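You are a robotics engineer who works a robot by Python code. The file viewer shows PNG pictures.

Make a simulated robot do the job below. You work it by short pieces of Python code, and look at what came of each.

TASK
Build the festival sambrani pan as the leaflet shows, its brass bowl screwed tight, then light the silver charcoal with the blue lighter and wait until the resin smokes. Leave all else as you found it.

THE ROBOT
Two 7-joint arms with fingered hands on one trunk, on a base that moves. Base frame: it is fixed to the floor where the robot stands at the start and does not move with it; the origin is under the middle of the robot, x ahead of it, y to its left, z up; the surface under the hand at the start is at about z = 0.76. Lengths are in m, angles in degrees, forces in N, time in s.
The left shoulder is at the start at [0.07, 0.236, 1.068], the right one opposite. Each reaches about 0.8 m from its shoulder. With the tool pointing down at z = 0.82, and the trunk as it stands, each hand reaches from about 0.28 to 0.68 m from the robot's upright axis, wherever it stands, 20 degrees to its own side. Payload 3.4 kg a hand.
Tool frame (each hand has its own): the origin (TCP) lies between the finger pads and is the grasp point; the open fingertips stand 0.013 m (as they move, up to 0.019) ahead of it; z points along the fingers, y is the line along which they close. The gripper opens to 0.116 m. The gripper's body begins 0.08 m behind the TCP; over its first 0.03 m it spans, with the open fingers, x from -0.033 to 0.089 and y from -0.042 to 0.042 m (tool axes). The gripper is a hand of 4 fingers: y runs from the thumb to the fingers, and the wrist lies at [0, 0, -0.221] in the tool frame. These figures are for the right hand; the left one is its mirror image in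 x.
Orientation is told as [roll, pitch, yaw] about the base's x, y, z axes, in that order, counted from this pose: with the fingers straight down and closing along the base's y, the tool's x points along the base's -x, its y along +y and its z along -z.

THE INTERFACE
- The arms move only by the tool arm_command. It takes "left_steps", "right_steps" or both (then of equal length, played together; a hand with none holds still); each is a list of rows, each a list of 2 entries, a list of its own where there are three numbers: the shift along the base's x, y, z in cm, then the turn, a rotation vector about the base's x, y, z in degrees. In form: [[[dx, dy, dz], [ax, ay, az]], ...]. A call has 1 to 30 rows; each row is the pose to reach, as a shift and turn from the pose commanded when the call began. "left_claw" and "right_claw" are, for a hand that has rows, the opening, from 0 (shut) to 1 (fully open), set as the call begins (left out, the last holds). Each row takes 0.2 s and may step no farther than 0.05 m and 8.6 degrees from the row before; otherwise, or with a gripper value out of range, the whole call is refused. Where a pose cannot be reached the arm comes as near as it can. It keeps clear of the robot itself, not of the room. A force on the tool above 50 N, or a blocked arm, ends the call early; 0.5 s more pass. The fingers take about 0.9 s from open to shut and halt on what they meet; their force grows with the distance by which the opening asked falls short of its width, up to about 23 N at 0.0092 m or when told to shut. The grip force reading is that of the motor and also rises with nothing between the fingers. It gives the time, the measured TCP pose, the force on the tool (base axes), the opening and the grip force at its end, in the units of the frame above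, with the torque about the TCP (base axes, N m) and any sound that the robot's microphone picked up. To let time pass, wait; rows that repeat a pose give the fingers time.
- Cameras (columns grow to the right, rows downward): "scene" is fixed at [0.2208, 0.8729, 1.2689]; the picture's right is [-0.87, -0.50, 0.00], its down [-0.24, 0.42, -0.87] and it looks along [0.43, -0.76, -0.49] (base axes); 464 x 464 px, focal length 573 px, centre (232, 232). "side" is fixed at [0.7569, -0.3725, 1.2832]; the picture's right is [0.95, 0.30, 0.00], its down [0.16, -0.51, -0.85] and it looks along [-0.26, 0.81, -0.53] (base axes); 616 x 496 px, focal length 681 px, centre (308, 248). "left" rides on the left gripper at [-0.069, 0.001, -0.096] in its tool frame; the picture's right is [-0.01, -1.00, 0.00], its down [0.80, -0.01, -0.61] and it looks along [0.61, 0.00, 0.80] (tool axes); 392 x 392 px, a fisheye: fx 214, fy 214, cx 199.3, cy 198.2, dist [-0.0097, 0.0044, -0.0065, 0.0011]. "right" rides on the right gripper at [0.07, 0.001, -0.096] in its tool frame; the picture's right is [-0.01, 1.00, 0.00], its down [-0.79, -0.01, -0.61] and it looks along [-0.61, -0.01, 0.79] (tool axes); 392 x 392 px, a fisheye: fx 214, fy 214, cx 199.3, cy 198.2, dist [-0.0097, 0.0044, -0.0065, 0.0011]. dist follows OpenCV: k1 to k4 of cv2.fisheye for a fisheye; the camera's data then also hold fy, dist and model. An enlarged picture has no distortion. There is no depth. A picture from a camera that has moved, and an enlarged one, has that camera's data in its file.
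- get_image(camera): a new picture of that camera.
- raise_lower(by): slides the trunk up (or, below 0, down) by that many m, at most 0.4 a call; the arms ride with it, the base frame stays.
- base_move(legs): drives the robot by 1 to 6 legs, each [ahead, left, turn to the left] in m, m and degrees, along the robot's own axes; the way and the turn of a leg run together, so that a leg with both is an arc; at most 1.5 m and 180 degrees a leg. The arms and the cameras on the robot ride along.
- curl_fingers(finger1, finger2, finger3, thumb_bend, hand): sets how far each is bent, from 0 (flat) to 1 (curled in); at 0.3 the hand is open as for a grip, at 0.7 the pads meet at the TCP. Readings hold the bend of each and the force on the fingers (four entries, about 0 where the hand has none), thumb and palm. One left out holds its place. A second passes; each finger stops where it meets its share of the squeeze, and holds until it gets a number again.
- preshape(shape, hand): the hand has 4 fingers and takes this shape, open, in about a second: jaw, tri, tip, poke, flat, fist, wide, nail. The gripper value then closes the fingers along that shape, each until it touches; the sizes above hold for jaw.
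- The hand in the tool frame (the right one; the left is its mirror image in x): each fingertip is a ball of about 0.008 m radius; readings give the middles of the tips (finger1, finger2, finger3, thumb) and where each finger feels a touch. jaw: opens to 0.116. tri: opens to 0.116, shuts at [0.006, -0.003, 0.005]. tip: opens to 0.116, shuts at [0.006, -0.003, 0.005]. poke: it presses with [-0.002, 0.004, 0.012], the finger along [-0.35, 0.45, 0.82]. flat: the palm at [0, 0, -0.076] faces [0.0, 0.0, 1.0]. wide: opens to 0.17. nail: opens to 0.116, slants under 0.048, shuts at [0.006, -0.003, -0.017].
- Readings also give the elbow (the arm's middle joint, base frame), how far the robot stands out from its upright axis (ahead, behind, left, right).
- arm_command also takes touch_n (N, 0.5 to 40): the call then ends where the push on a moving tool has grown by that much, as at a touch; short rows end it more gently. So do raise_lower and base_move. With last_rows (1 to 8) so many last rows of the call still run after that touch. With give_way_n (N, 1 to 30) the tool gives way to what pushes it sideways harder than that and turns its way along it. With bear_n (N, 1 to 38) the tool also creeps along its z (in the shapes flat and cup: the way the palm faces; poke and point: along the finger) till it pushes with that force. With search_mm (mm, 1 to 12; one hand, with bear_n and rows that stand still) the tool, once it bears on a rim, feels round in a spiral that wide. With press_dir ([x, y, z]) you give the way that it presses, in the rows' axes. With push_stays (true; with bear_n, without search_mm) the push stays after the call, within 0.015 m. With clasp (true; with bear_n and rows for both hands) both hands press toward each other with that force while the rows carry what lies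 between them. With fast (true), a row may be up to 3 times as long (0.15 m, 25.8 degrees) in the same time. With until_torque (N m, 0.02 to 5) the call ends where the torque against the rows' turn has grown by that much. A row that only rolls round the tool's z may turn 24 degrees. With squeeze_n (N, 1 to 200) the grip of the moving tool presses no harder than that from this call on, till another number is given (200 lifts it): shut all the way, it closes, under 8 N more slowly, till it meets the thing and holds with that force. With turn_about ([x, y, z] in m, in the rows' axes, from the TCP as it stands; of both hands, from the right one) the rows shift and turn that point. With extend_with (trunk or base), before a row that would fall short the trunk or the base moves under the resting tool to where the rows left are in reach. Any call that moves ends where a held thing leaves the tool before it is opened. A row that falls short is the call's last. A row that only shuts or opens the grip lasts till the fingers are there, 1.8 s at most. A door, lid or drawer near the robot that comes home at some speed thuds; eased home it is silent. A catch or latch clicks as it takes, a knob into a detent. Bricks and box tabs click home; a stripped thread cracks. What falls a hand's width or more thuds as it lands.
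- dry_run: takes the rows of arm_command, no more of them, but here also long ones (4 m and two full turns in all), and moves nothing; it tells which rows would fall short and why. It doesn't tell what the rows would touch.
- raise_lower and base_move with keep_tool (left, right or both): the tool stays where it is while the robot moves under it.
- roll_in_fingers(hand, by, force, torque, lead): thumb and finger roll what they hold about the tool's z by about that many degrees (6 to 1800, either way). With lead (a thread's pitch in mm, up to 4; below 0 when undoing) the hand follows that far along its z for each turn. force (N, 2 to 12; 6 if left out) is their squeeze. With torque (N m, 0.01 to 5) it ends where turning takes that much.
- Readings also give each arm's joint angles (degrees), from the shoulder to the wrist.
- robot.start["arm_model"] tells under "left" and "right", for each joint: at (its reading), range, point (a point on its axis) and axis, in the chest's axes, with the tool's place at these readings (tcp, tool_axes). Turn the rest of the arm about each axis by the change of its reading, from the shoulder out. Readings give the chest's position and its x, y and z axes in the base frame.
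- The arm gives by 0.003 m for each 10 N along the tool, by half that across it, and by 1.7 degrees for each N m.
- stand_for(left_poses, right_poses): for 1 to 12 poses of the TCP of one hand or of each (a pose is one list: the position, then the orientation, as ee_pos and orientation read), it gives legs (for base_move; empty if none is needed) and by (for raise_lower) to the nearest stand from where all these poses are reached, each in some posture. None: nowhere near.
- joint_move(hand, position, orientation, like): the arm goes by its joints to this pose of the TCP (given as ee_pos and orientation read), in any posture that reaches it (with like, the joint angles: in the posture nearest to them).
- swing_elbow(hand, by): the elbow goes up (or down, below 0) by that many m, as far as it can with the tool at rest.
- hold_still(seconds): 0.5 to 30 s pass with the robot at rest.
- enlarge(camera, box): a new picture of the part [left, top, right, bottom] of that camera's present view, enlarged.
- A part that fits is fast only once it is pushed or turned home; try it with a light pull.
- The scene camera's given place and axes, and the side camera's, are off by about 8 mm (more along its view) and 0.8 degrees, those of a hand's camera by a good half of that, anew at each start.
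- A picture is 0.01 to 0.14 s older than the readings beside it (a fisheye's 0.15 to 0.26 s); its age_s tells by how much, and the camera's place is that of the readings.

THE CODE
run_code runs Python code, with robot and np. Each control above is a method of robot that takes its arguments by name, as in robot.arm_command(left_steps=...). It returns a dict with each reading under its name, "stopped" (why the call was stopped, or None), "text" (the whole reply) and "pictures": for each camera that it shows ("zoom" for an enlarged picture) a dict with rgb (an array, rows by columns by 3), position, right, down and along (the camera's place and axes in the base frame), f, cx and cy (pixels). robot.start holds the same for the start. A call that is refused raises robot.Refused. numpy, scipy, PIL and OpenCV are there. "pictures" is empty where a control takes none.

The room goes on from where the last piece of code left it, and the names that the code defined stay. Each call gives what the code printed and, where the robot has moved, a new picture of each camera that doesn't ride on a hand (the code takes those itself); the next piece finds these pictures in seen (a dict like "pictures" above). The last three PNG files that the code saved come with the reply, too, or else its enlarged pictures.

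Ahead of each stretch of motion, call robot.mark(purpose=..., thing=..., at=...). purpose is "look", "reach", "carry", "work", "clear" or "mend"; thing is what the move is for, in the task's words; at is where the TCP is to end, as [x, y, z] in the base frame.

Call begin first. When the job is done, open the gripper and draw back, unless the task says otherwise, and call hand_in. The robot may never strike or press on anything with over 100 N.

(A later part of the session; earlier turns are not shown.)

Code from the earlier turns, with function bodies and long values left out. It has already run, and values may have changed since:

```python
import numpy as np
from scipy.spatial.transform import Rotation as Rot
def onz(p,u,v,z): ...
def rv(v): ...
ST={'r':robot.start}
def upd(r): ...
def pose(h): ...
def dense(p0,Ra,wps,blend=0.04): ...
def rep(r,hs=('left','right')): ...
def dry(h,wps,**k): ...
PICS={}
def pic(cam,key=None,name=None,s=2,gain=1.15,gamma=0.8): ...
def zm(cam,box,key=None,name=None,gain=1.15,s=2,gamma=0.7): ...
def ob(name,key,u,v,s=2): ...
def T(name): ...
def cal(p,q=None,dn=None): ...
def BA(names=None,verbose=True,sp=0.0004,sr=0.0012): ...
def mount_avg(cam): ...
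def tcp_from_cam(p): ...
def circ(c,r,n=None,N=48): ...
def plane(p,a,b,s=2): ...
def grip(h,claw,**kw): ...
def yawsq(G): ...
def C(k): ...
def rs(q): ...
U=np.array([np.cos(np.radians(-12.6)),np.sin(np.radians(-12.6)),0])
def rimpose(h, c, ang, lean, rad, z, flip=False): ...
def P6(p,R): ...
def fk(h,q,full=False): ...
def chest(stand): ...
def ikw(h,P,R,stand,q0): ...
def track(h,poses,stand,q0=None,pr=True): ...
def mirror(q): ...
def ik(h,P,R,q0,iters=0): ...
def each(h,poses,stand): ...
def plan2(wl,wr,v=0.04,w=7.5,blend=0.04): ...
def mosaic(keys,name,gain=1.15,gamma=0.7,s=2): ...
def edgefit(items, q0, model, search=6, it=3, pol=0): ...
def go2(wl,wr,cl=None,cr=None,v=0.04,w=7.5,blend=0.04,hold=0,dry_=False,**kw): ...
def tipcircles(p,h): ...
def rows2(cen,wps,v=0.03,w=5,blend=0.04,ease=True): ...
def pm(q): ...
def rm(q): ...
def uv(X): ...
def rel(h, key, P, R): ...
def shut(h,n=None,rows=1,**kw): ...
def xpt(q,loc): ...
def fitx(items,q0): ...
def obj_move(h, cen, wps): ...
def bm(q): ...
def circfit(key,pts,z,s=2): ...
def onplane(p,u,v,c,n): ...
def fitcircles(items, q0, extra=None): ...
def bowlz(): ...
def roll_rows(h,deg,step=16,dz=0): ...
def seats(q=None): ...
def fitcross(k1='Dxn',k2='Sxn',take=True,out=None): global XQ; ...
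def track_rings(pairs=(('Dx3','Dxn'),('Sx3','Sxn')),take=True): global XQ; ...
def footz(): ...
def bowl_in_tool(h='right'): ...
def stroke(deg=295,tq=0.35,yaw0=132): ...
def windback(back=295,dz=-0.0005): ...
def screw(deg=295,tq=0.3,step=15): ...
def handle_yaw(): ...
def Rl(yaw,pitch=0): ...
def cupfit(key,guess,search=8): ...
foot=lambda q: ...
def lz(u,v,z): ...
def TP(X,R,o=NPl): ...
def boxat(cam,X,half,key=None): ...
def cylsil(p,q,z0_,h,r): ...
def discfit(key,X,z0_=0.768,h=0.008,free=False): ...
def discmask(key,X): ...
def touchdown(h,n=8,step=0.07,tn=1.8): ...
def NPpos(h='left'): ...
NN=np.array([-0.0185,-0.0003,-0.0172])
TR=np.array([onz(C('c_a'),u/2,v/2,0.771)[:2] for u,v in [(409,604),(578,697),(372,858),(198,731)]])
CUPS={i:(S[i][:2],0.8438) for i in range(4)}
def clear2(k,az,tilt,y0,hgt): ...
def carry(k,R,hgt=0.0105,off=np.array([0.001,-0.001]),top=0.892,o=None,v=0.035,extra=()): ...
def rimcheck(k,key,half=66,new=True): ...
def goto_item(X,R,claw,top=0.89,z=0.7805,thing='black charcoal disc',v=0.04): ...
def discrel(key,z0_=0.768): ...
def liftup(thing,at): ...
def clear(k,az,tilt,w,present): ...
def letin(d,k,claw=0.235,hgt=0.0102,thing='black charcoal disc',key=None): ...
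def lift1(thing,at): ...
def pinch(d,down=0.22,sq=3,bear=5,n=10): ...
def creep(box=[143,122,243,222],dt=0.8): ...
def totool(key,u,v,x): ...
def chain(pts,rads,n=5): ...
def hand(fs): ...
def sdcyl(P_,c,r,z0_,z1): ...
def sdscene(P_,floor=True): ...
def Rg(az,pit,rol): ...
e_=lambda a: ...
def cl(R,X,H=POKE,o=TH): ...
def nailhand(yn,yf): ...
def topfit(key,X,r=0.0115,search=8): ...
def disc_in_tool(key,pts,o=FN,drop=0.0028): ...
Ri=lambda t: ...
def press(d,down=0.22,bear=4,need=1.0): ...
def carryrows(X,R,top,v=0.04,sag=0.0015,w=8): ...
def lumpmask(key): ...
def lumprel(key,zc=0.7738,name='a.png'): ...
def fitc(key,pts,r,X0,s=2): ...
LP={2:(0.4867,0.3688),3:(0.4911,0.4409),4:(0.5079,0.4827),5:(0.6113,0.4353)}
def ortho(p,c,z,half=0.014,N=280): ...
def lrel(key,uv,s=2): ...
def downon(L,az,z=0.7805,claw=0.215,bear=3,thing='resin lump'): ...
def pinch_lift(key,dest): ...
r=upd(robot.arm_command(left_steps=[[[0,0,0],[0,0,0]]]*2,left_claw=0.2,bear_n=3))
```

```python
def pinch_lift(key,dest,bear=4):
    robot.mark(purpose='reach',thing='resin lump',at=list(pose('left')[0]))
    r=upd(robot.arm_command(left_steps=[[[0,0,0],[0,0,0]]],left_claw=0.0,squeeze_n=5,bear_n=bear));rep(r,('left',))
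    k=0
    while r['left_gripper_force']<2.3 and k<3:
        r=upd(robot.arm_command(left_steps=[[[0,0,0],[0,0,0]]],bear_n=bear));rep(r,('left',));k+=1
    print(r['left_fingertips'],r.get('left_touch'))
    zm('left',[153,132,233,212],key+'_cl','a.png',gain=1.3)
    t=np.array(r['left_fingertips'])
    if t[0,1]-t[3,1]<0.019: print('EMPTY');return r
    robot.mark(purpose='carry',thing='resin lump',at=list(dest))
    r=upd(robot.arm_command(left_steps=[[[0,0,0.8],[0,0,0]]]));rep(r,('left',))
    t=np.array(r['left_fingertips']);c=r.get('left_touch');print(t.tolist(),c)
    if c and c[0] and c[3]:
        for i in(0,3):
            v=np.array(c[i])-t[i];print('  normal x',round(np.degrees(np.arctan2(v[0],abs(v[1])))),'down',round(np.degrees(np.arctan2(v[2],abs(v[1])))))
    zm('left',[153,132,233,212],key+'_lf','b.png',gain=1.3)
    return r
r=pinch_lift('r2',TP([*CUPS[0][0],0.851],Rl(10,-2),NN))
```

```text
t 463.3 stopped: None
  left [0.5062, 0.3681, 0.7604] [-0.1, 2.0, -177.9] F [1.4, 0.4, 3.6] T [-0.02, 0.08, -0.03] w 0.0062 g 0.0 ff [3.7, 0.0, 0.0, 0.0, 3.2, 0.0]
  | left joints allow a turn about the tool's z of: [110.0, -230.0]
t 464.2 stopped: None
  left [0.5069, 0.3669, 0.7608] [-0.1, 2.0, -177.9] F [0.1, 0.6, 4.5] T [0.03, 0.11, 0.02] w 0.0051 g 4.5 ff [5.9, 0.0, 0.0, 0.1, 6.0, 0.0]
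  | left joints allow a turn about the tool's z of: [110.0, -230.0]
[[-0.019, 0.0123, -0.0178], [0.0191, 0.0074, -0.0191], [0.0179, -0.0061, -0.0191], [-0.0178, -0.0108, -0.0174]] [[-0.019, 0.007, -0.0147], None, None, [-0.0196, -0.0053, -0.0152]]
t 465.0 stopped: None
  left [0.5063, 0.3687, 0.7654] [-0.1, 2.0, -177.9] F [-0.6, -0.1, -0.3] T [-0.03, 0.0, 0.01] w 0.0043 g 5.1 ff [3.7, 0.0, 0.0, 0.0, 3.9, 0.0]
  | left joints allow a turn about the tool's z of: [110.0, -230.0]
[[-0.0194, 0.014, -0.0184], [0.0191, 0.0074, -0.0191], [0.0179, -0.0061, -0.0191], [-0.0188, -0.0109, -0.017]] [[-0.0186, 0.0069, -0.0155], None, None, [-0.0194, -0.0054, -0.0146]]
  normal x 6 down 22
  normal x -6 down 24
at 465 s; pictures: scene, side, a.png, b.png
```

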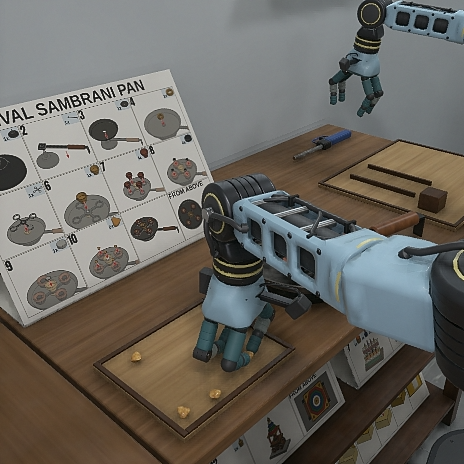

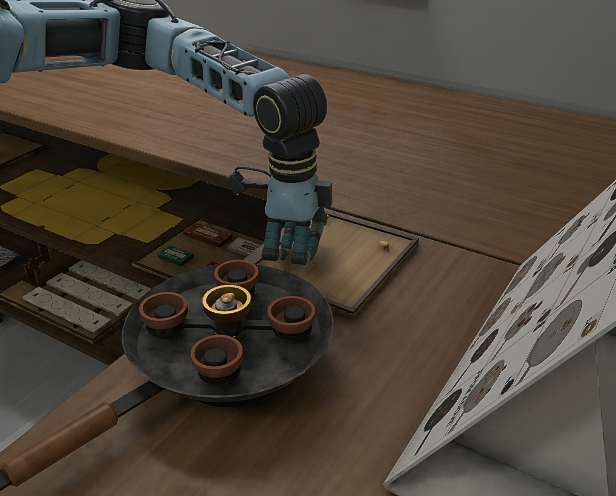

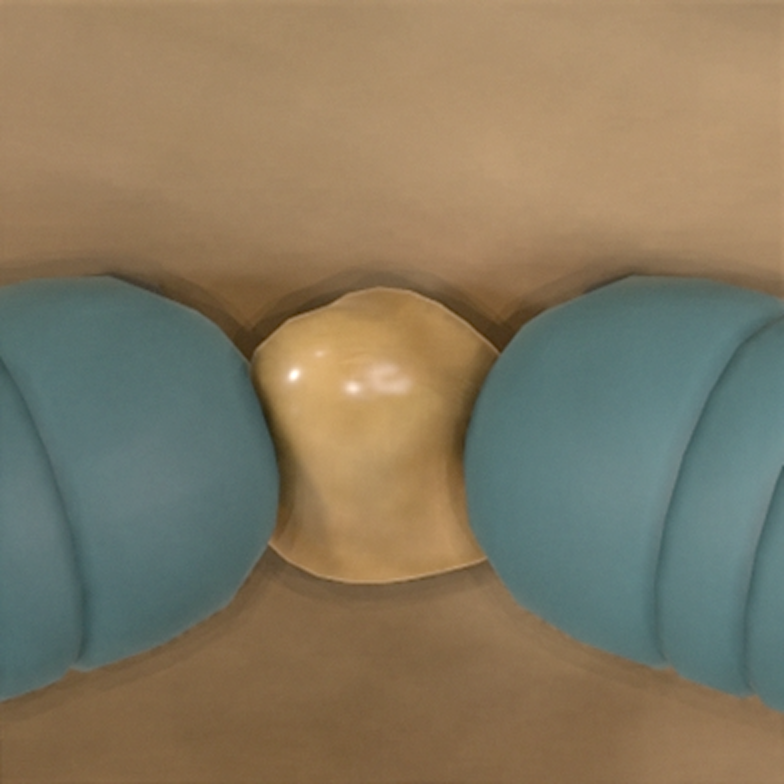

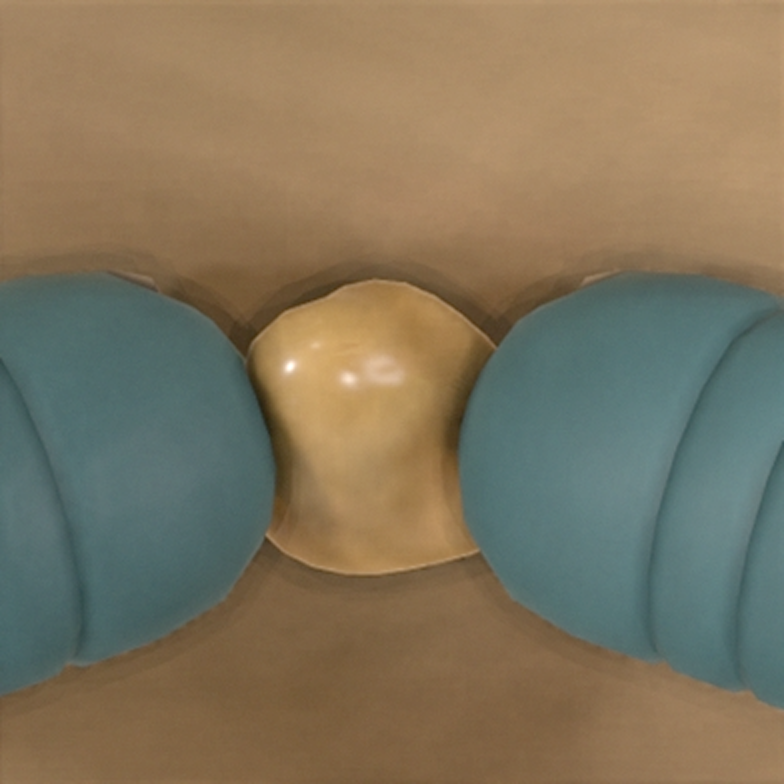

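```python
def nrm(r):
    t=np.array(r['left_fingertips']);c=r.get('left_touch')
    if c and c[0] and c[3]:
        print([(round(np.degrees(np.arctan2(v[0],abs(v[1])))),round(np.degrees(np.arctan2(v[2],abs(v[1]))))) for v in(np.array(c[i])-t[i] for i in(0,3))],'gap',round(t[0,1]-t[3,1],4))
r=upd(robot.hold_still(seconds=1.0));rep(r,('left',));nrm(r)
zm('left',[153,132,233,212],'r2_lf2','a.png',gain=1.3)
```

```text
t 466.0 stopped: None
  left [0.5066, 0.3687, 0.7656] [-0.1, 2.0, -177.9] F [0.0, -0.2, 0.2] T [0.03, 0.01, 0.03] w 0.0043 g 5.2 ff [3.9, 0.0, 0.0, 0.0, 3.8, 0.0]
[(3, 18), (-2, 12)] gap 0.0249
at 466 s; pictures: scene, side, a.png
```

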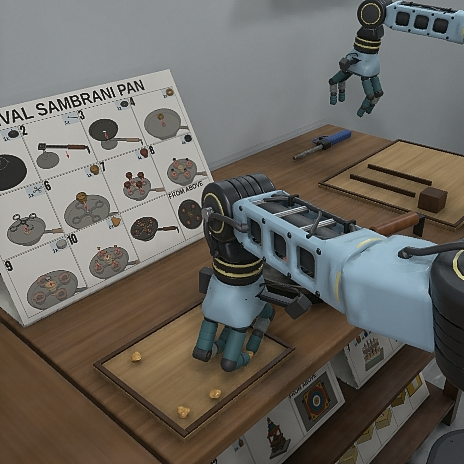

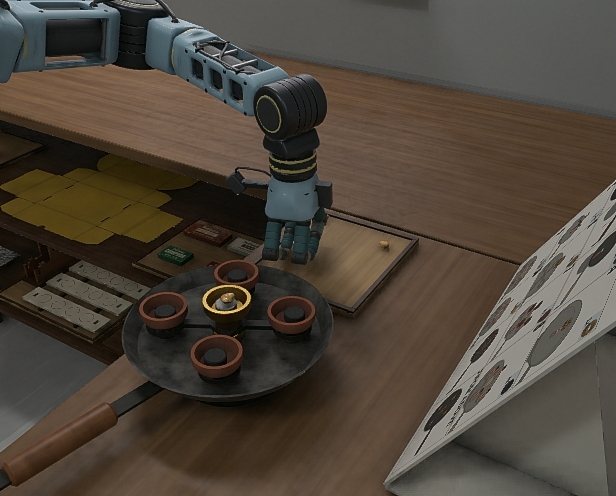

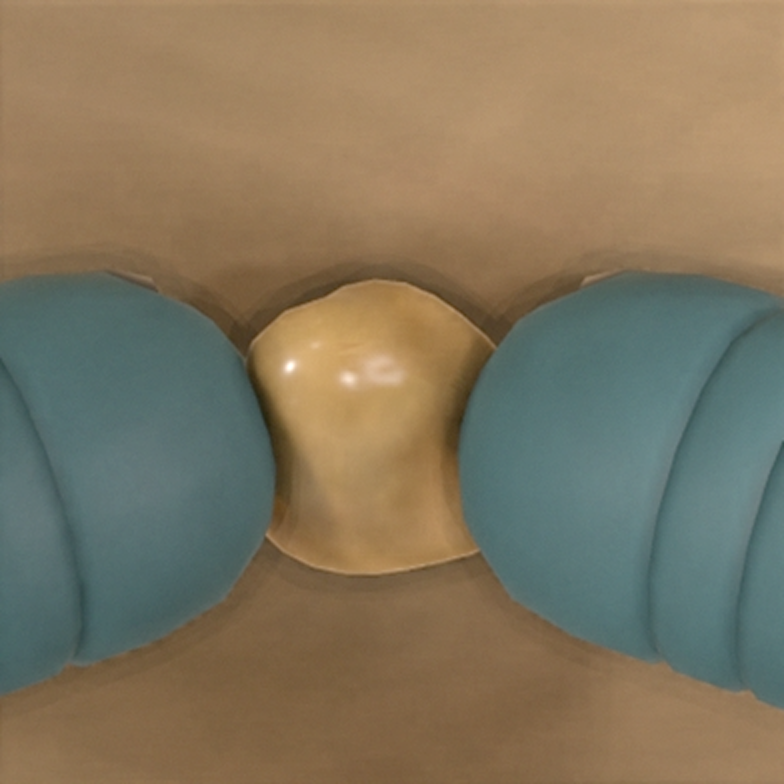

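```python
def carry_l(k,az,off,key,top=0.888):
    R=Rl(az,-2);X=np.array([*(CUPS[k][0]+np.array(off)),CUPS[k][1]+0.0115])
    robot.mark(purpose='carry',thing='resin lump',at=list(TP(X-[0,0,0.004],R,NN)))
    rows=carryrows(X,R,top,v=0.04,sag=0.0);rows.append(rows[-1])
    r=upd(robot.arm_command(left_steps=rows));rep(r,('left',));nrm(r);print(NPpos())
    zm('left',[126,110,258,242],key,'a.png',gain=1.5,gamma=0.6)
    return r
print(CUPS)
r=carry_l(0,5,(0.0025,-0.0005),'r2_c')
```

```text
{0: (array([0.5657, 0.1695]), 0.8428), 1: (array([0.4822, 0.2172]), 0.8428), 2: (array([0.4345, 0.1337]), 0.8428), 3: (array([0.5179, 0.086 ]), 0.8428), 'b': (array([0.5005, 0.1515]), 0.855)}
t 468.8 stopped: None
  left [0.5861, 0.1698, 0.8387] [0.0, 1.7, -175.3] F [-0.2, -0.3, -0.1] T [0.02, 0.02, 0.02] w 0.0042 g 4.5 ff [3.6, 0.1, 0.0, 0.0, 3.8, 0.0]
  | left joints allow a turn about the tool's z of: [130.0, -210.0]
[(1, 14), (4, 3)] gap 0.0249
[0.5667 0.1666 0.8558]
at 469 s; pictures: scene, side, a.png
```

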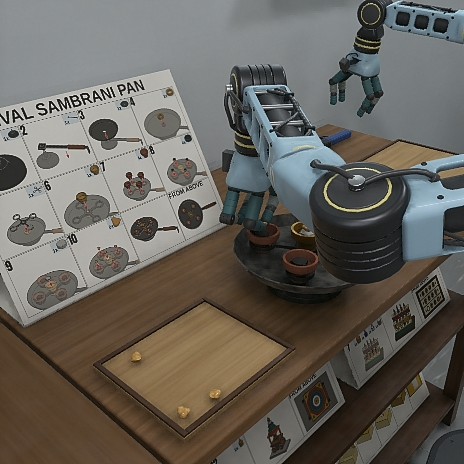

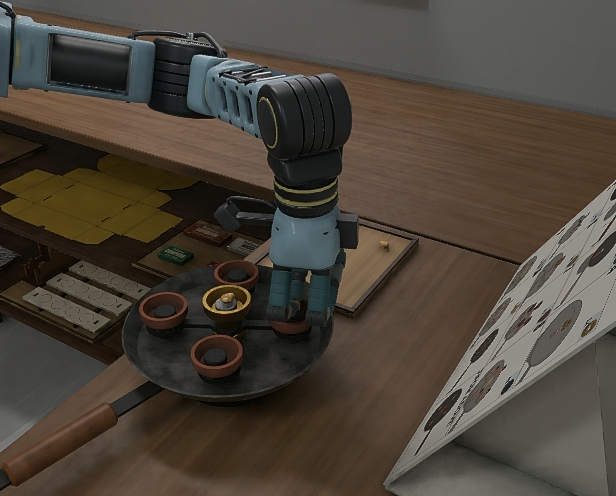

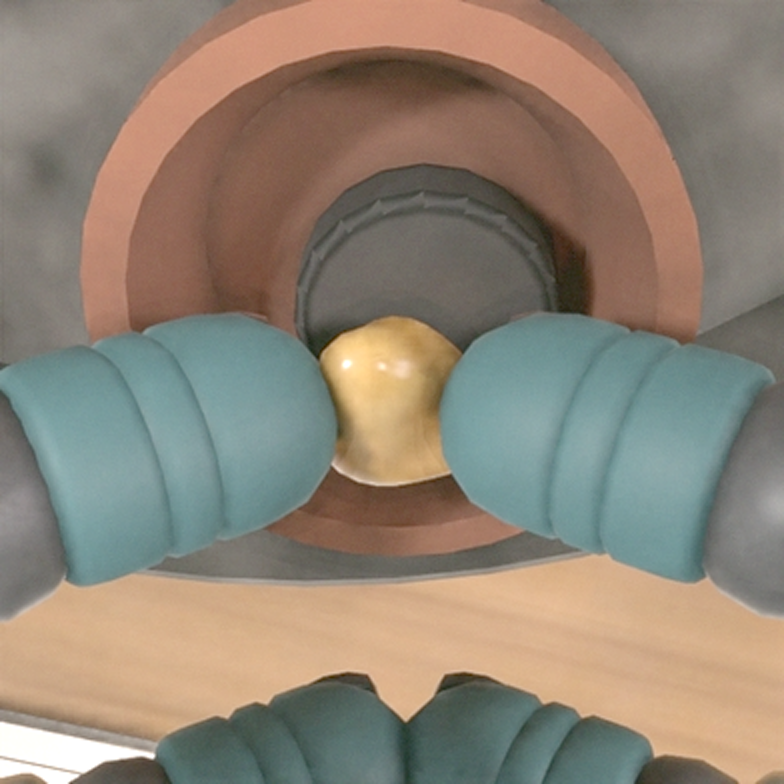

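```python
def discoff(key,rimpts,discpts,lump,k):
    q,e=fitc(key,rimpts,0.0249,[*CUPS[k][0],CUPS[k][1]])
    tp,tR=tcp_from_cam(PICS[key]);n=tp+tR@NN;p=C(key)
    d=circfit(key,discpts,q[2]-0.0062);L=onz(p,lump[0]/2,lump[1]/2,n[2]-0.0035)
    print('rim',q,e,'\ndisc',d,'n',n,'lump',L,'\nmove',d[:2]-L[:2],'height',n[2]-q[2],'disc-cup',d[:2]-q[:2]);return d[:2]-L[:2],n[2]-q[2]
mv,h=discoff('r2_c',[(80,270),(125,128),(702,270),(660,130),(390,554),(260,530),(530,530),(235,25)],[(298,310),(430,190),(555,305),(328,226),(520,222)],(392,402),0)
print(fitc('r2_c',[(126,275),(165,155),(380,46),(620,160),(655,270),(390,526)],0.0214,[*CUPS[0][0],0.8428]))
```

```text
rim [0.5656 0.1671 0.8421] [-0.05 -0.2  -0.16  0.17 -0.24  0.3   0.05  0.13] 
disc [0.5678 0.1699 0.0111] n [0.5675 0.1685 0.8543] lump [0.5676 0.1673 0.8508] 
move [0.0002 0.0027] height 0.012228530042154295 disc-cup [0.0022 0.0029]
(array([0.5656, 0.167 , 0.8418]), array([-0.05,  0.01, -0.02,  0.21, -0.21,  0.06]))
at 469 s; pictures: none, as the robot has not moved
```

```python
def setdown(mv,h,key,hgt=0.0082,claw=0.14):
    r=upd(robot.arm_command(left_steps=[[[mv[0]*100,mv[1]*100,(hgt-h)*100],[0,0,0]]]));rep(r,('left',));print(NPpos())
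    robot.mark(purpose='clear',thing='resin lump',at=list(pose('left')[0]+[0,0,0.035]))
    r=grip('left',claw)
    zm('left',[126,110,258,242],key,'a.png',gain=1.5,gamma=0.6)
setdown([-0.0003,0.0023],h,'r2_rel',hgt=0.0088)
```

```text
t 469.3 stopped: None
  left [0.5861, 0.1722, 0.8353] [0.2, 1.8, -175.2] F [-0.5, 0.0, -0.2] T [0.02, -0.01, 0.03] w 0.0042 g 5.1 ff [3.6, 0.0, 0.0, 0.1, 3.7, 0.1]
  | left joints allow a turn about the tool's z of: [130.0, -210.0]
[0.5666 0.1691 0.8524]
t 470.4 stopped: None
  left [0.586, 0.1724, 0.835] [0.2, 1.8, -175.2] F [0.9, -0.6, 0.4] T [-0.02, 0.01, 0.01] w 0.017 g 0.1 ff [0.0, 0.0, 0.1, 0.0, 0.0, 0.0]
  | left joints allow a turn about the tool's z of: [130.0, -210.0]
  tips [[-0.0186, 0.016, -0.016], [0.0191, 0.0163, -0.0188], [0.0186, -0.0158, -0.0182], [-0.0186, -0.0167, -0.0175]]
at 470 s; pictures: scene, side, a.png
```

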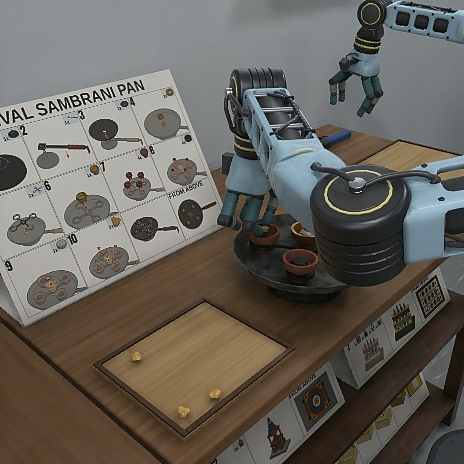

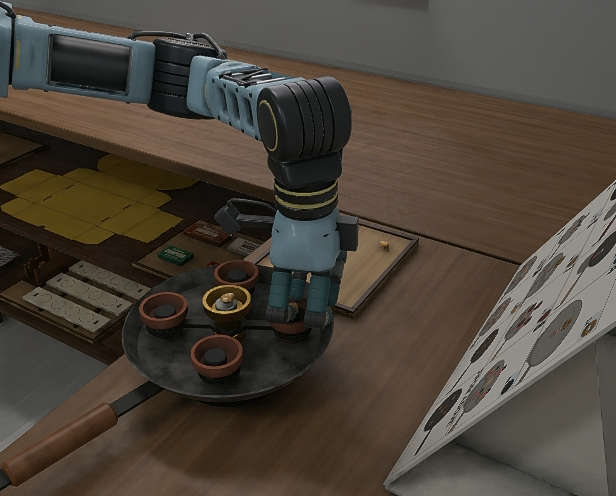

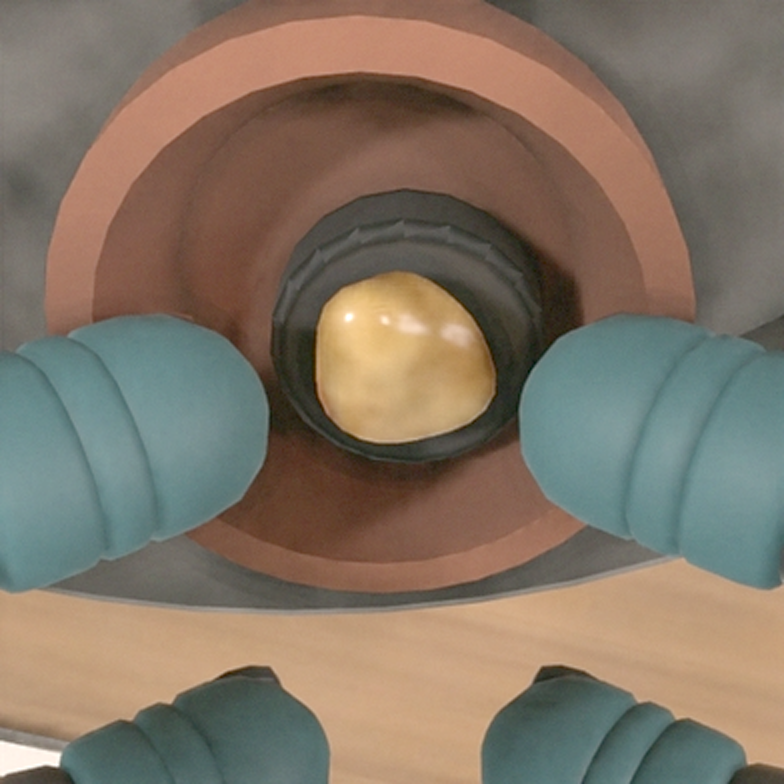

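```python
R=Rl(10,-2)
r=goto_item(np.array(LP[3])+[-0.001,-0.0015],R,None,top=0.885,z=0.790,thing='resin lump')
zm('left',[153,120,233,200],'r3_a','a.png',gain=1.3)
pic('left','l_r3','b.png')
```

```text
t 473.6 stopped: None
  left [0.5111, 0.4431, 0.7732] [-0.2, 2.3, -169.7] F [-0.7, -0.3, -0.2] T [-0.02, -0.03, 0.0] w 0.0171 g 0.1 ff [0.0, 0.0, 0.1, 0.0, 0.0, 0.0]
  | left joints allow a turn about the tool's z of: [110.0, -230.0]
at 474 s; pictures: scene, side, a.png, b.png
```

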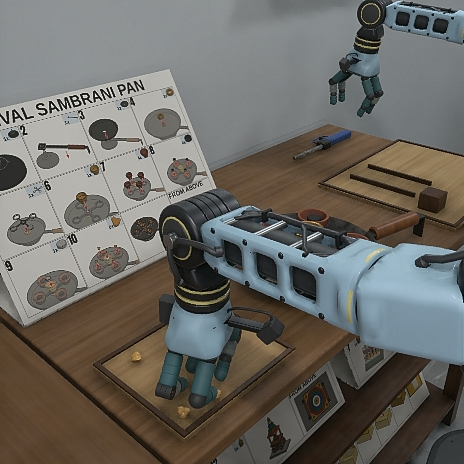

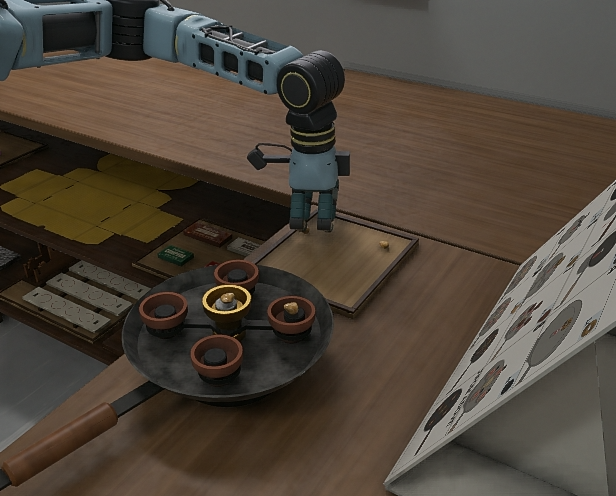

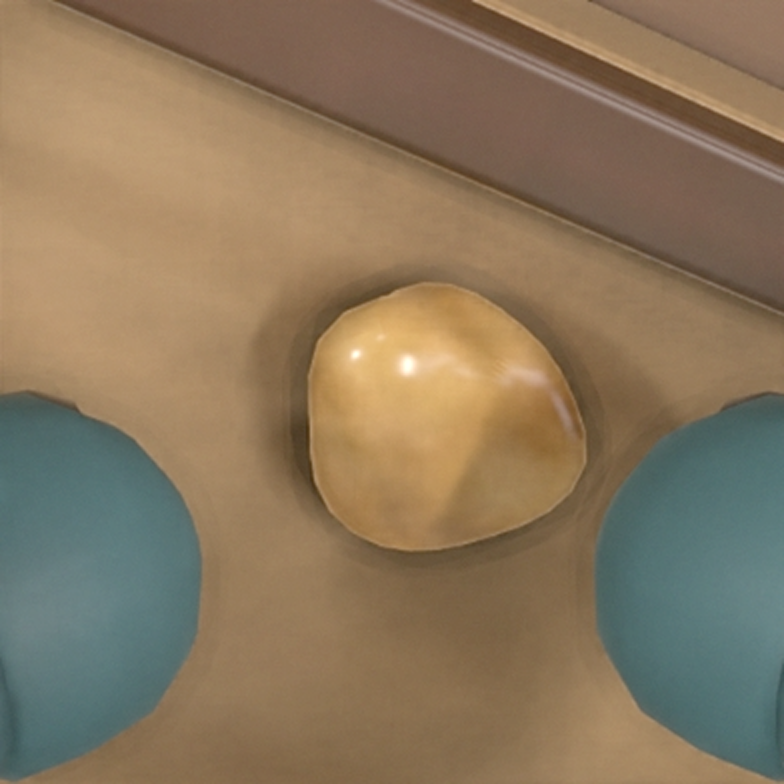

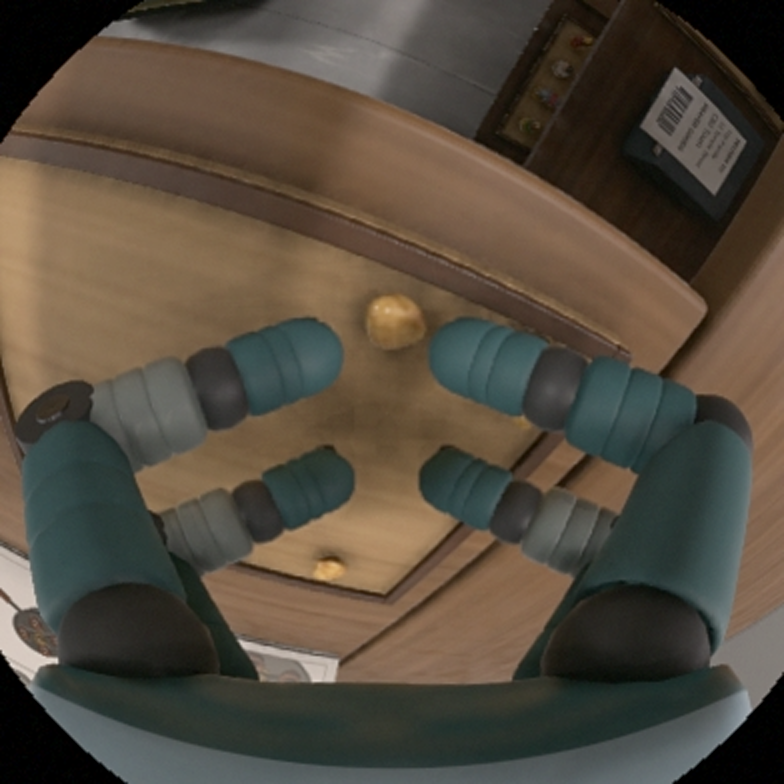

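```python
L,n,o=lrel('r3_a',(438,417));print(L,n,o)
L2=L[:2]+0.001*e_(10)-0.0008*e_(100)
r=downon(L2,10,claw=0.2)
zm('left',[153,132,233,212],'r3_td','a.png',gain=1.3)
```

```text
[0.4906 0.4405 0.7737] [0.4907 0.439  0.7889] [-0.0005 -0.0015  0.0152]
t 474.7 stopped: None
  left [0.5091, 0.4421, 0.7642] [-0.1, 1.6, -170.3] F [-0.8, 0.0, 0.6] T [0.04, 0.0, -0.02] w 0.023 g 0.1 ff [0.1, 0.0, 0.0, 0.0, 0.0, 0.0]
  | left joints allow a turn about the tool's z of: [100.0, -230.0]
t 475.6 stopped: None
  left [0.509, 0.4408, 0.7637] [-0.2, 1.5, -170.3] F [-0.2, 0.8, 5.0] T [0.08, 0.13, -0.02] w 0.0235 g 0.0 ff [0.0, 0.0, 0.1, 0.0, 5.1, 0.0]
  | left joints allow a turn about the tool's z of: [100.0, -230.0]
at 476 s; pictures: scene, side, a.png
```

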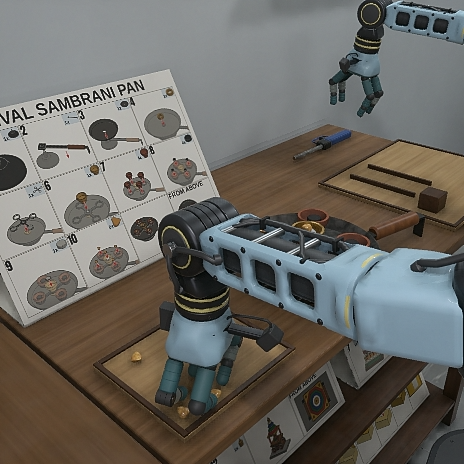

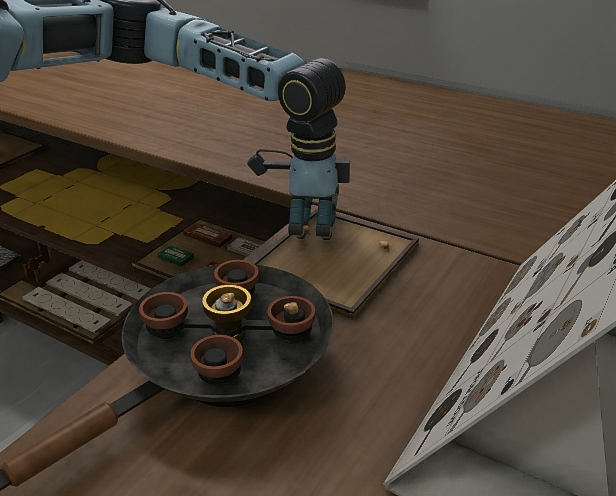

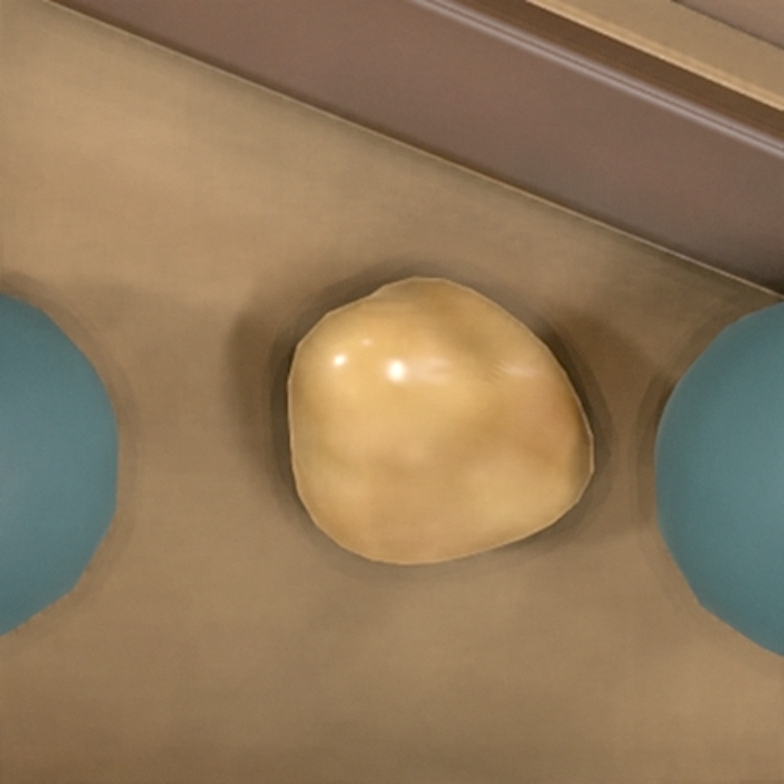

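```python
r=ST['r'];print(r['left_fingertips'],r.get('left_touch'))
p,R=pose('left');c=p+R@np.array(r['left_touch'][3]);print(c,'u',c[:2]@U[:2],'rim u',np.array(TR[1])[:2]@U[:2],np.array(TR[2])[:2]@U[:2])
pp=C('r3_td')
for uv in((50,0),(400,147),(784,295)):
    X=onz(pp,uv[0]/2,uv[1]/2,0.7685);print(X,X[:2]@U[:2])
```

```text
[[-0.0191, 0.0199, -0.0169], [0.0188, 0.0199, -0.0167], [0.0194, -0.0196, -0.0163], [-0.0187, -0.0196, -0.0175]] [None, None, None, [-0.0217, -0.017, -0.0089]]
[0.4845 0.4538 0.7721] u 0.3738580066458508 rim u 0.3687864298538692 0.3723600093685406
[0.4773 0.4211 0.7685] 0.3739887670989815
[0.4813 0.4365 0.7685] 0.37447847238032056
[0.4855 0.4552 0.7685] 0.3744658280592703
at 476 s; pictures: none, as the robot has not moved
```

```python
robot.mark(purpose='reach',thing='resin lump',at=[0.5095,0.438,0.760])
p,Ra=pose('left');n0=p+Ra@NN
Rn=Rl(5,-2);n1=n0+np.array([*(0.0016*e_(-80)+0.0008*e_(10)),0])
rvv=Rot.from_matrix(Rn@Ra.T).as_rotvec(degrees=True);d=(TP(n1,Rn,NN)-p)*100
rows=[[[d[0],d[1],0.15],list(rvv)],[[d[0],d[1],-0.05],list(rvv)],[[d[0],d[1],-0.22],list(rvv)],[[d[0],d[1],-0.22],list(rvv)]]
rows=[[[float(x) for x in a],[float(x) for x in b]] for a,b in rows]
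r=upd(robot.arm_command(left_steps=rows,left_claw=0.17,bear_n=3));rep(r,('left',));print(r['left_fingertips'],r.get('left_touch'))
zm('left',[153,132,233,212],'r3_td2','a.png',gain=1.3)
```

```text
t 477.1 stopped: None
  left [0.5113, 0.4379, 0.7602] [0.0, 2.1, -174.9] F [0.9, -0.8, 3.8] T [0.0, 0.12, -0.03] w 0.0197 g 0.0 ff [1.5, 0.0, 0.0, 0.1, 2.8, 0.0]
  | left joints allow a turn about the tool's z of: [100.0, -240.0]
[[-0.0199, 0.0178, -0.0172], [0.0185, 0.0168, -0.0175], [0.0191, -0.0183, -0.0179], [-0.0193, -0.0176, -0.0188]] [[-0.0228, 0.0151, -0.0089], None, None, [-0.0242, -0.0179, -0.0102]]
at 477 s; pictures: scene, side, a.png
```

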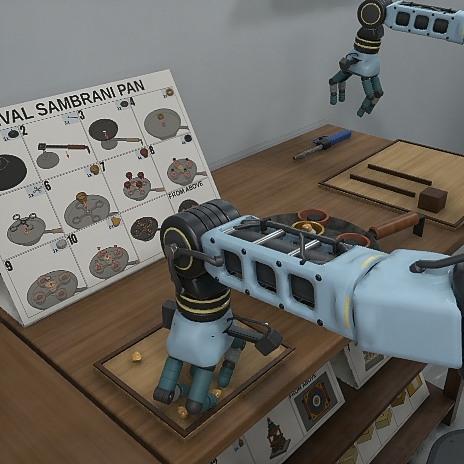

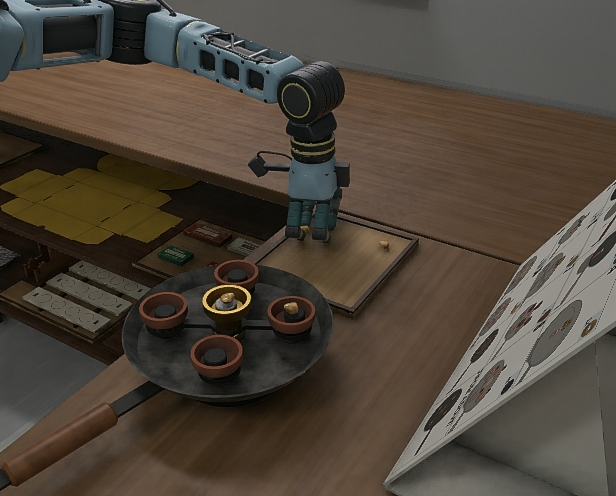

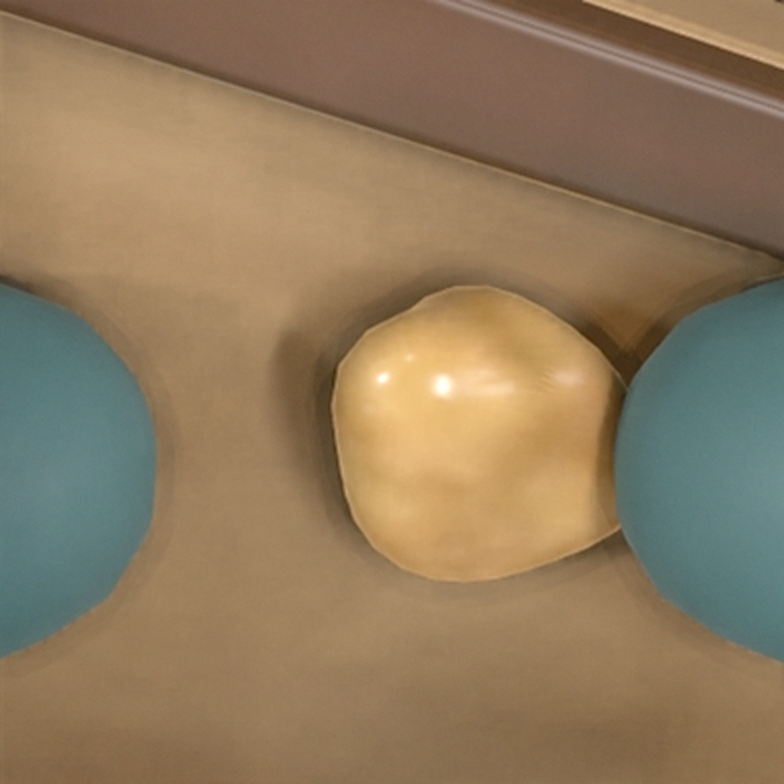

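```python
r=pinch_lift('r3',TP([*CUPS[1][0],0.851],Rl(65,-2),NN))
```

```text
t 478.0 stopped: None
  left [0.5109, 0.4385, 0.7597] [0.0, 2.1, -174.9] F [0.3, 0.2, 3.0] T [0.0, 0.08, 0.01] w 0.0075 g 0.6 ff [2.4, 0.1, 0.0, 0.1, 2.4, 0.0]
  | left joints allow a turn about the tool's z of: [100.0, -240.0]
t 478.6 stopped: None
  left [0.5112, 0.439, 0.759] [0.0, 2.1, -174.9] F [0.1, 1.1, 3.3] T [0.0, 0.09, 0.03] w 0.0061 g 4.7 ff [3.7, 0.1, 0.0, 0.0, 4.5, 0.0]
  | left joints allow a turn about the tool's z of: [100.0, -240.0]
[[-0.0194, 0.012, -0.0187], [0.019, 0.0063, -0.0184], [0.019, -0.0069, -0.0179], [-0.0194, -0.0119, -0.0182]] [[-0.0207, 0.0071, -0.0167], None, None, [-0.0196, -0.0057, -0.0146]]
t 479.3 stopped: None
  left [0.5109, 0.4383, 0.7667] [0.0, 2.0, -174.8] F [-0.1, -0.5, 0.1] T [0.01, 0.03, 0.0] w 0.0055 g 5.4 ff [3.0, 0.0, 0.1, 0.1, 3.1, 0.1]
  | left joints allow a turn about the tool's z of: [100.0, -240.0]
[[-0.0194, 0.012, -0.0187], [0.019, 0.0063, -0.0184], [0.019, -0.0069, -0.0179], [-0.0194, -0.0119, -0.0182]] [[-0.019, 0.0062, -0.0153], None, None, [-0.018, -0.0062, -0.0162]]
  normal x 4 down 30
  normal x 14 down 19
at 479 s; pictures: scene, side, a.png, b.png
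```

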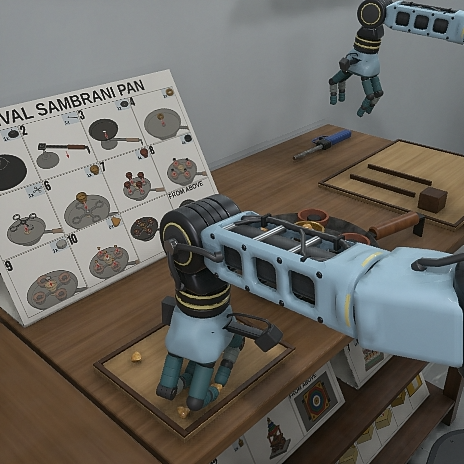

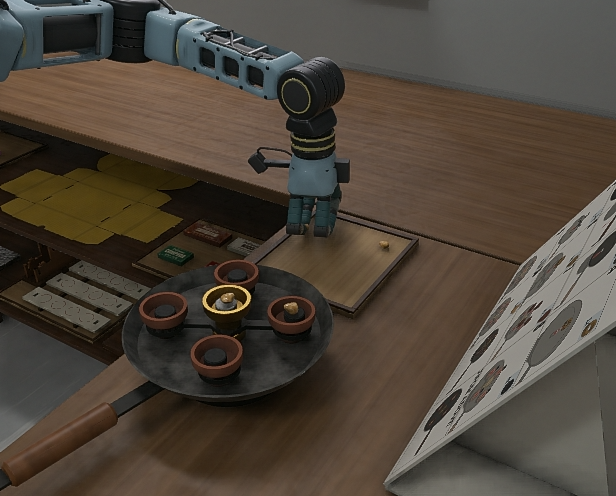

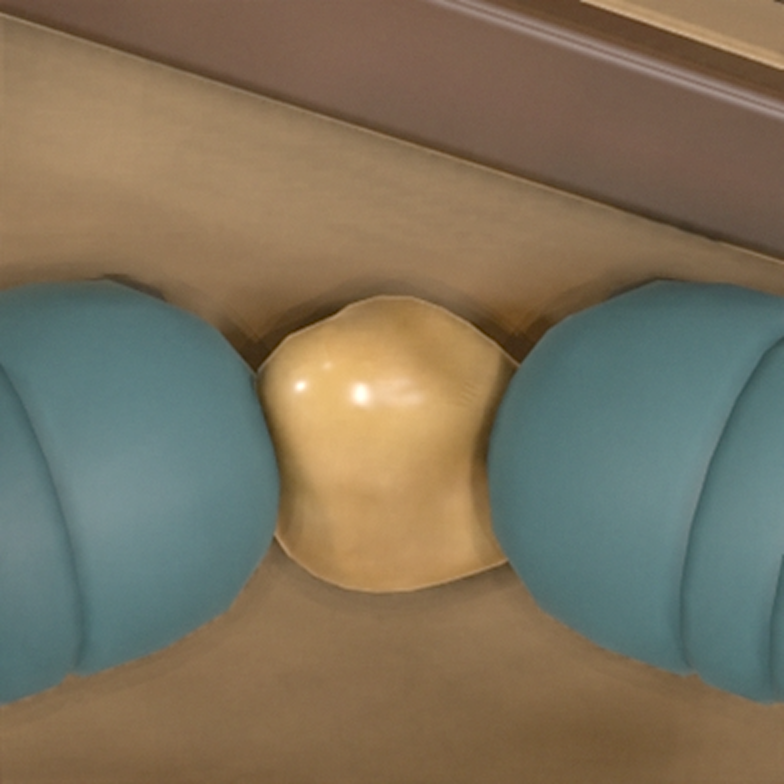

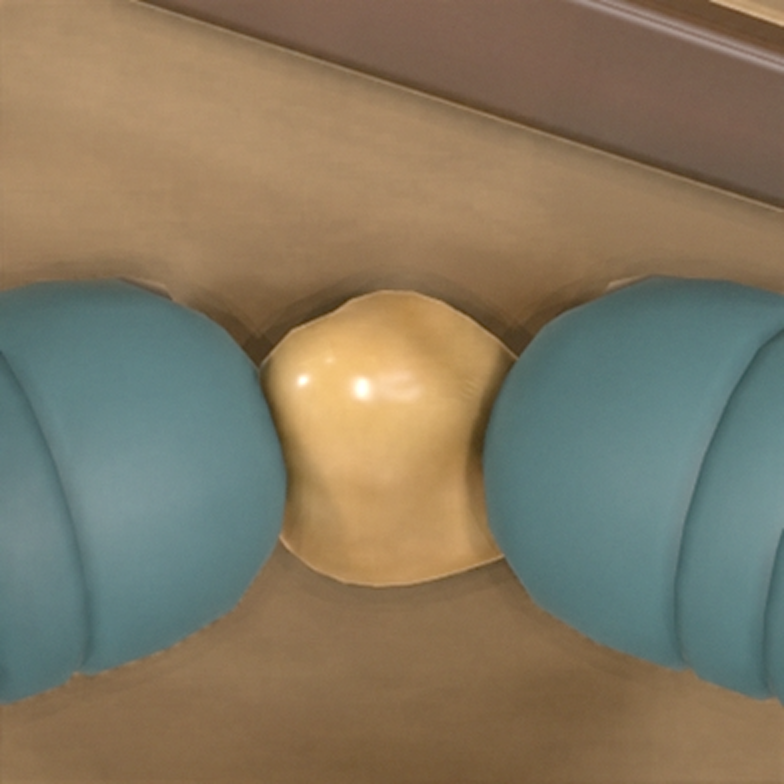

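```python
r=carry_l(1,65,(0.0012,-0.0005),'r3_c',top=0.882)
```

```text
t 482.5 stopped: None
  left [0.4926, 0.2348, 0.8369] [0.0, 2.5, -115.1] F [1.1, -0.5, 0.3] T [-0.05, 0.01, -0.04] w 0.0054 g 5.6 ff [2.9, 0.0, 0.0, 0.0, 2.8, 0.0]
  | left joints allow a turn about the tool's z of: [200.0, -140.0]
[(-5, 28), (17, 18)] gap 0.0239
[0.4841 0.2165 0.8545]
at 482 s; pictures: scene, side, a.png
```

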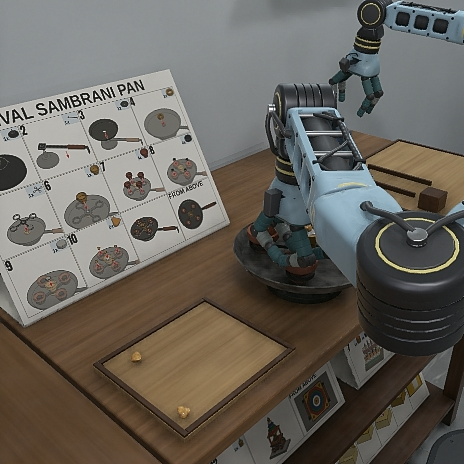

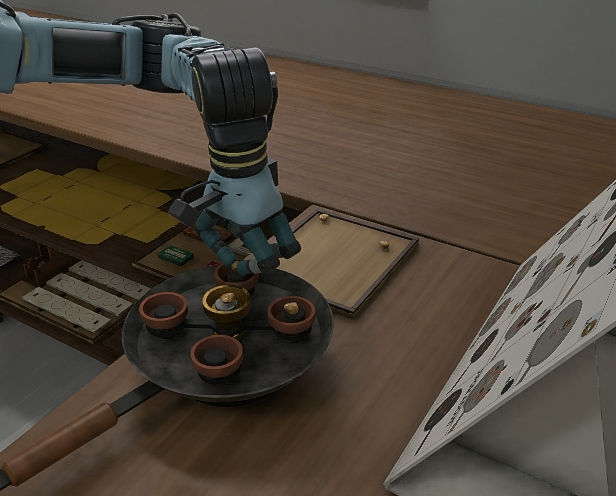

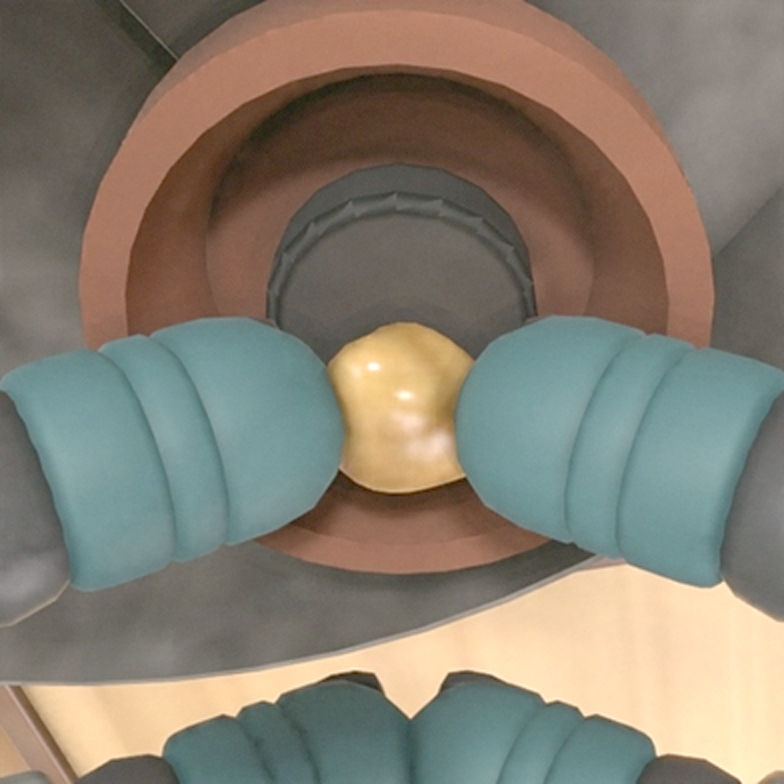

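```python
mv,h=discoff('r3_c',[(79,290),(125,145),(714,290),(665,140),(400,574),(262,545),(545,542),(400,8)],[(268,315),(400,193),(538,315),(302,227),(502,225)],(402,408),1)
if np.linalg.norm(mv)<0.003: setdown(mv,h,'r3_rel',hgt=0.0083)
```

```text
rim [0.4837 0.2147 0.8439] [ 0.02 -0.15 -0.09  0.12  0.09  0.07 -0.13  0.06] 
disc [0.4842 0.2163 0.0114] n [0.4836 0.2165 0.8538] lump [0.4843 0.2168 0.8503] 
move [-0.0002 -0.0005] height 0.009935418564350207 disc-cup [0.0005 0.0016]
t 483.0 stopped: None
  left [0.4924, 0.2344, 0.8362] [0.1, 2.4, -115.2] F [0.6, -0.1, 0.0] T [0.01, 0.02, -0.01] w 0.0054 g 5.7 ff [2.9, 0.0, 0.0, 0.0, 2.9, 0.0]
  | left joints allow a turn about the tool's z of: [200.0, -140.0]
[0.4838 0.2162 0.8538]
t 484.0 stopped: None
  left [0.4925, 0.2343, 0.836] [0.1, 2.4, -115.2] F [0.0, 0.3, -0.3] T [-0.01, 0.02, -0.01] w 0.0161 g 0.0 ff [0.0, 0.0, 0.0, 0.0, 0.1, 0.0]
  | left joints allow a turn about the tool's z of: [200.0, -140.0]
  tips [[-0.0193, 0.0156, -0.0182], [0.0198, 0.0148, -0.018], [0.0195, -0.0153, -0.0186], [-0.0183, -0.0164, -0.0182]]
at 484 s; pictures: scene, side, a.png
```

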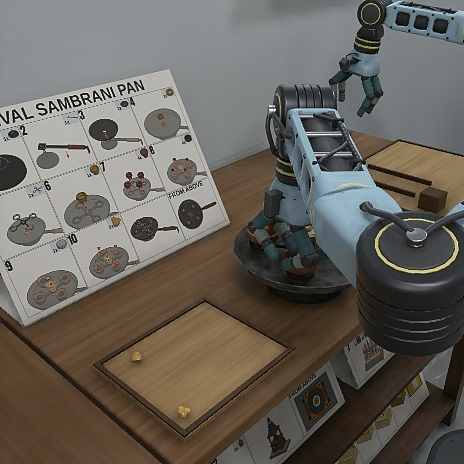

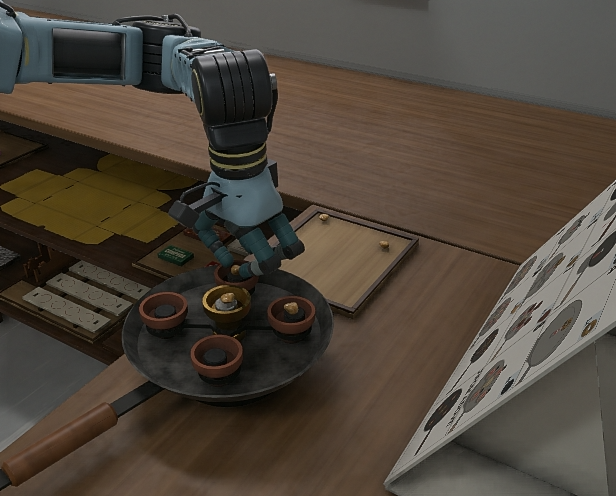

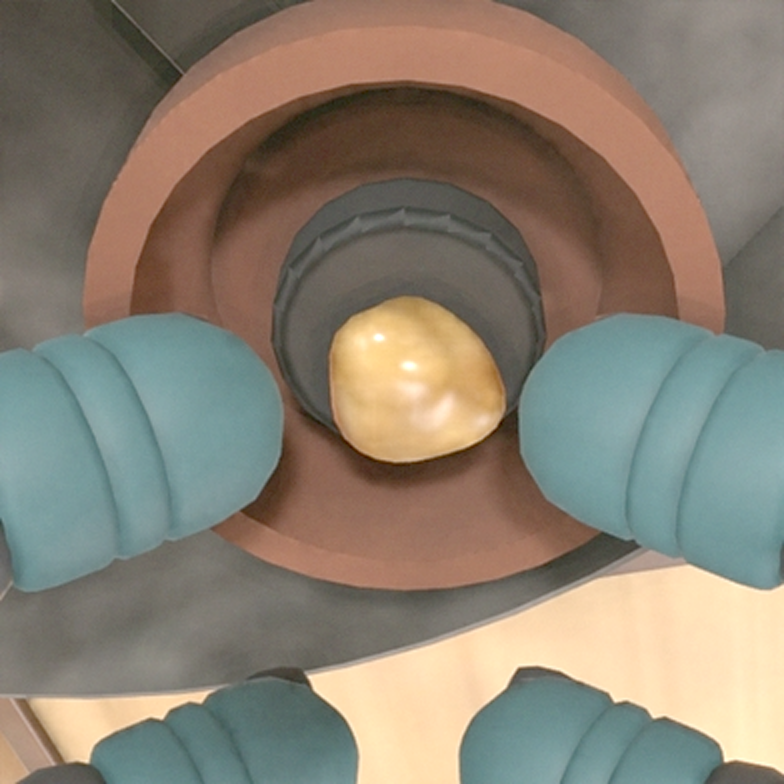

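```python
R=Rl(158,-2)
r=goto_item(np.array(LP[4])+[0.0025,-0.0006],R,None,top=0.885,z=0.792,thing='resin lump')
zm('left',[146,105,240,199],'r4_a','a.png',gain=1.3)
pic('left','l_r4','b.png')
```

```text
t 488.0 stopped: None
  left [0.4918, 0.4886, 0.7756] [0.0, 2.1, -22.0] F [0.5, 0.7, -0.5] T [0.02, 0.04, 0.03] w 0.0167 g 0.0 ff [0.0, 0.0, 0.0, 0.0, 0.1, 0.1]
  | left joints allow a turn about the tool's z of: [240.0, -90.0]
at 488 s; pictures: scene, side, a.png, b.png
```

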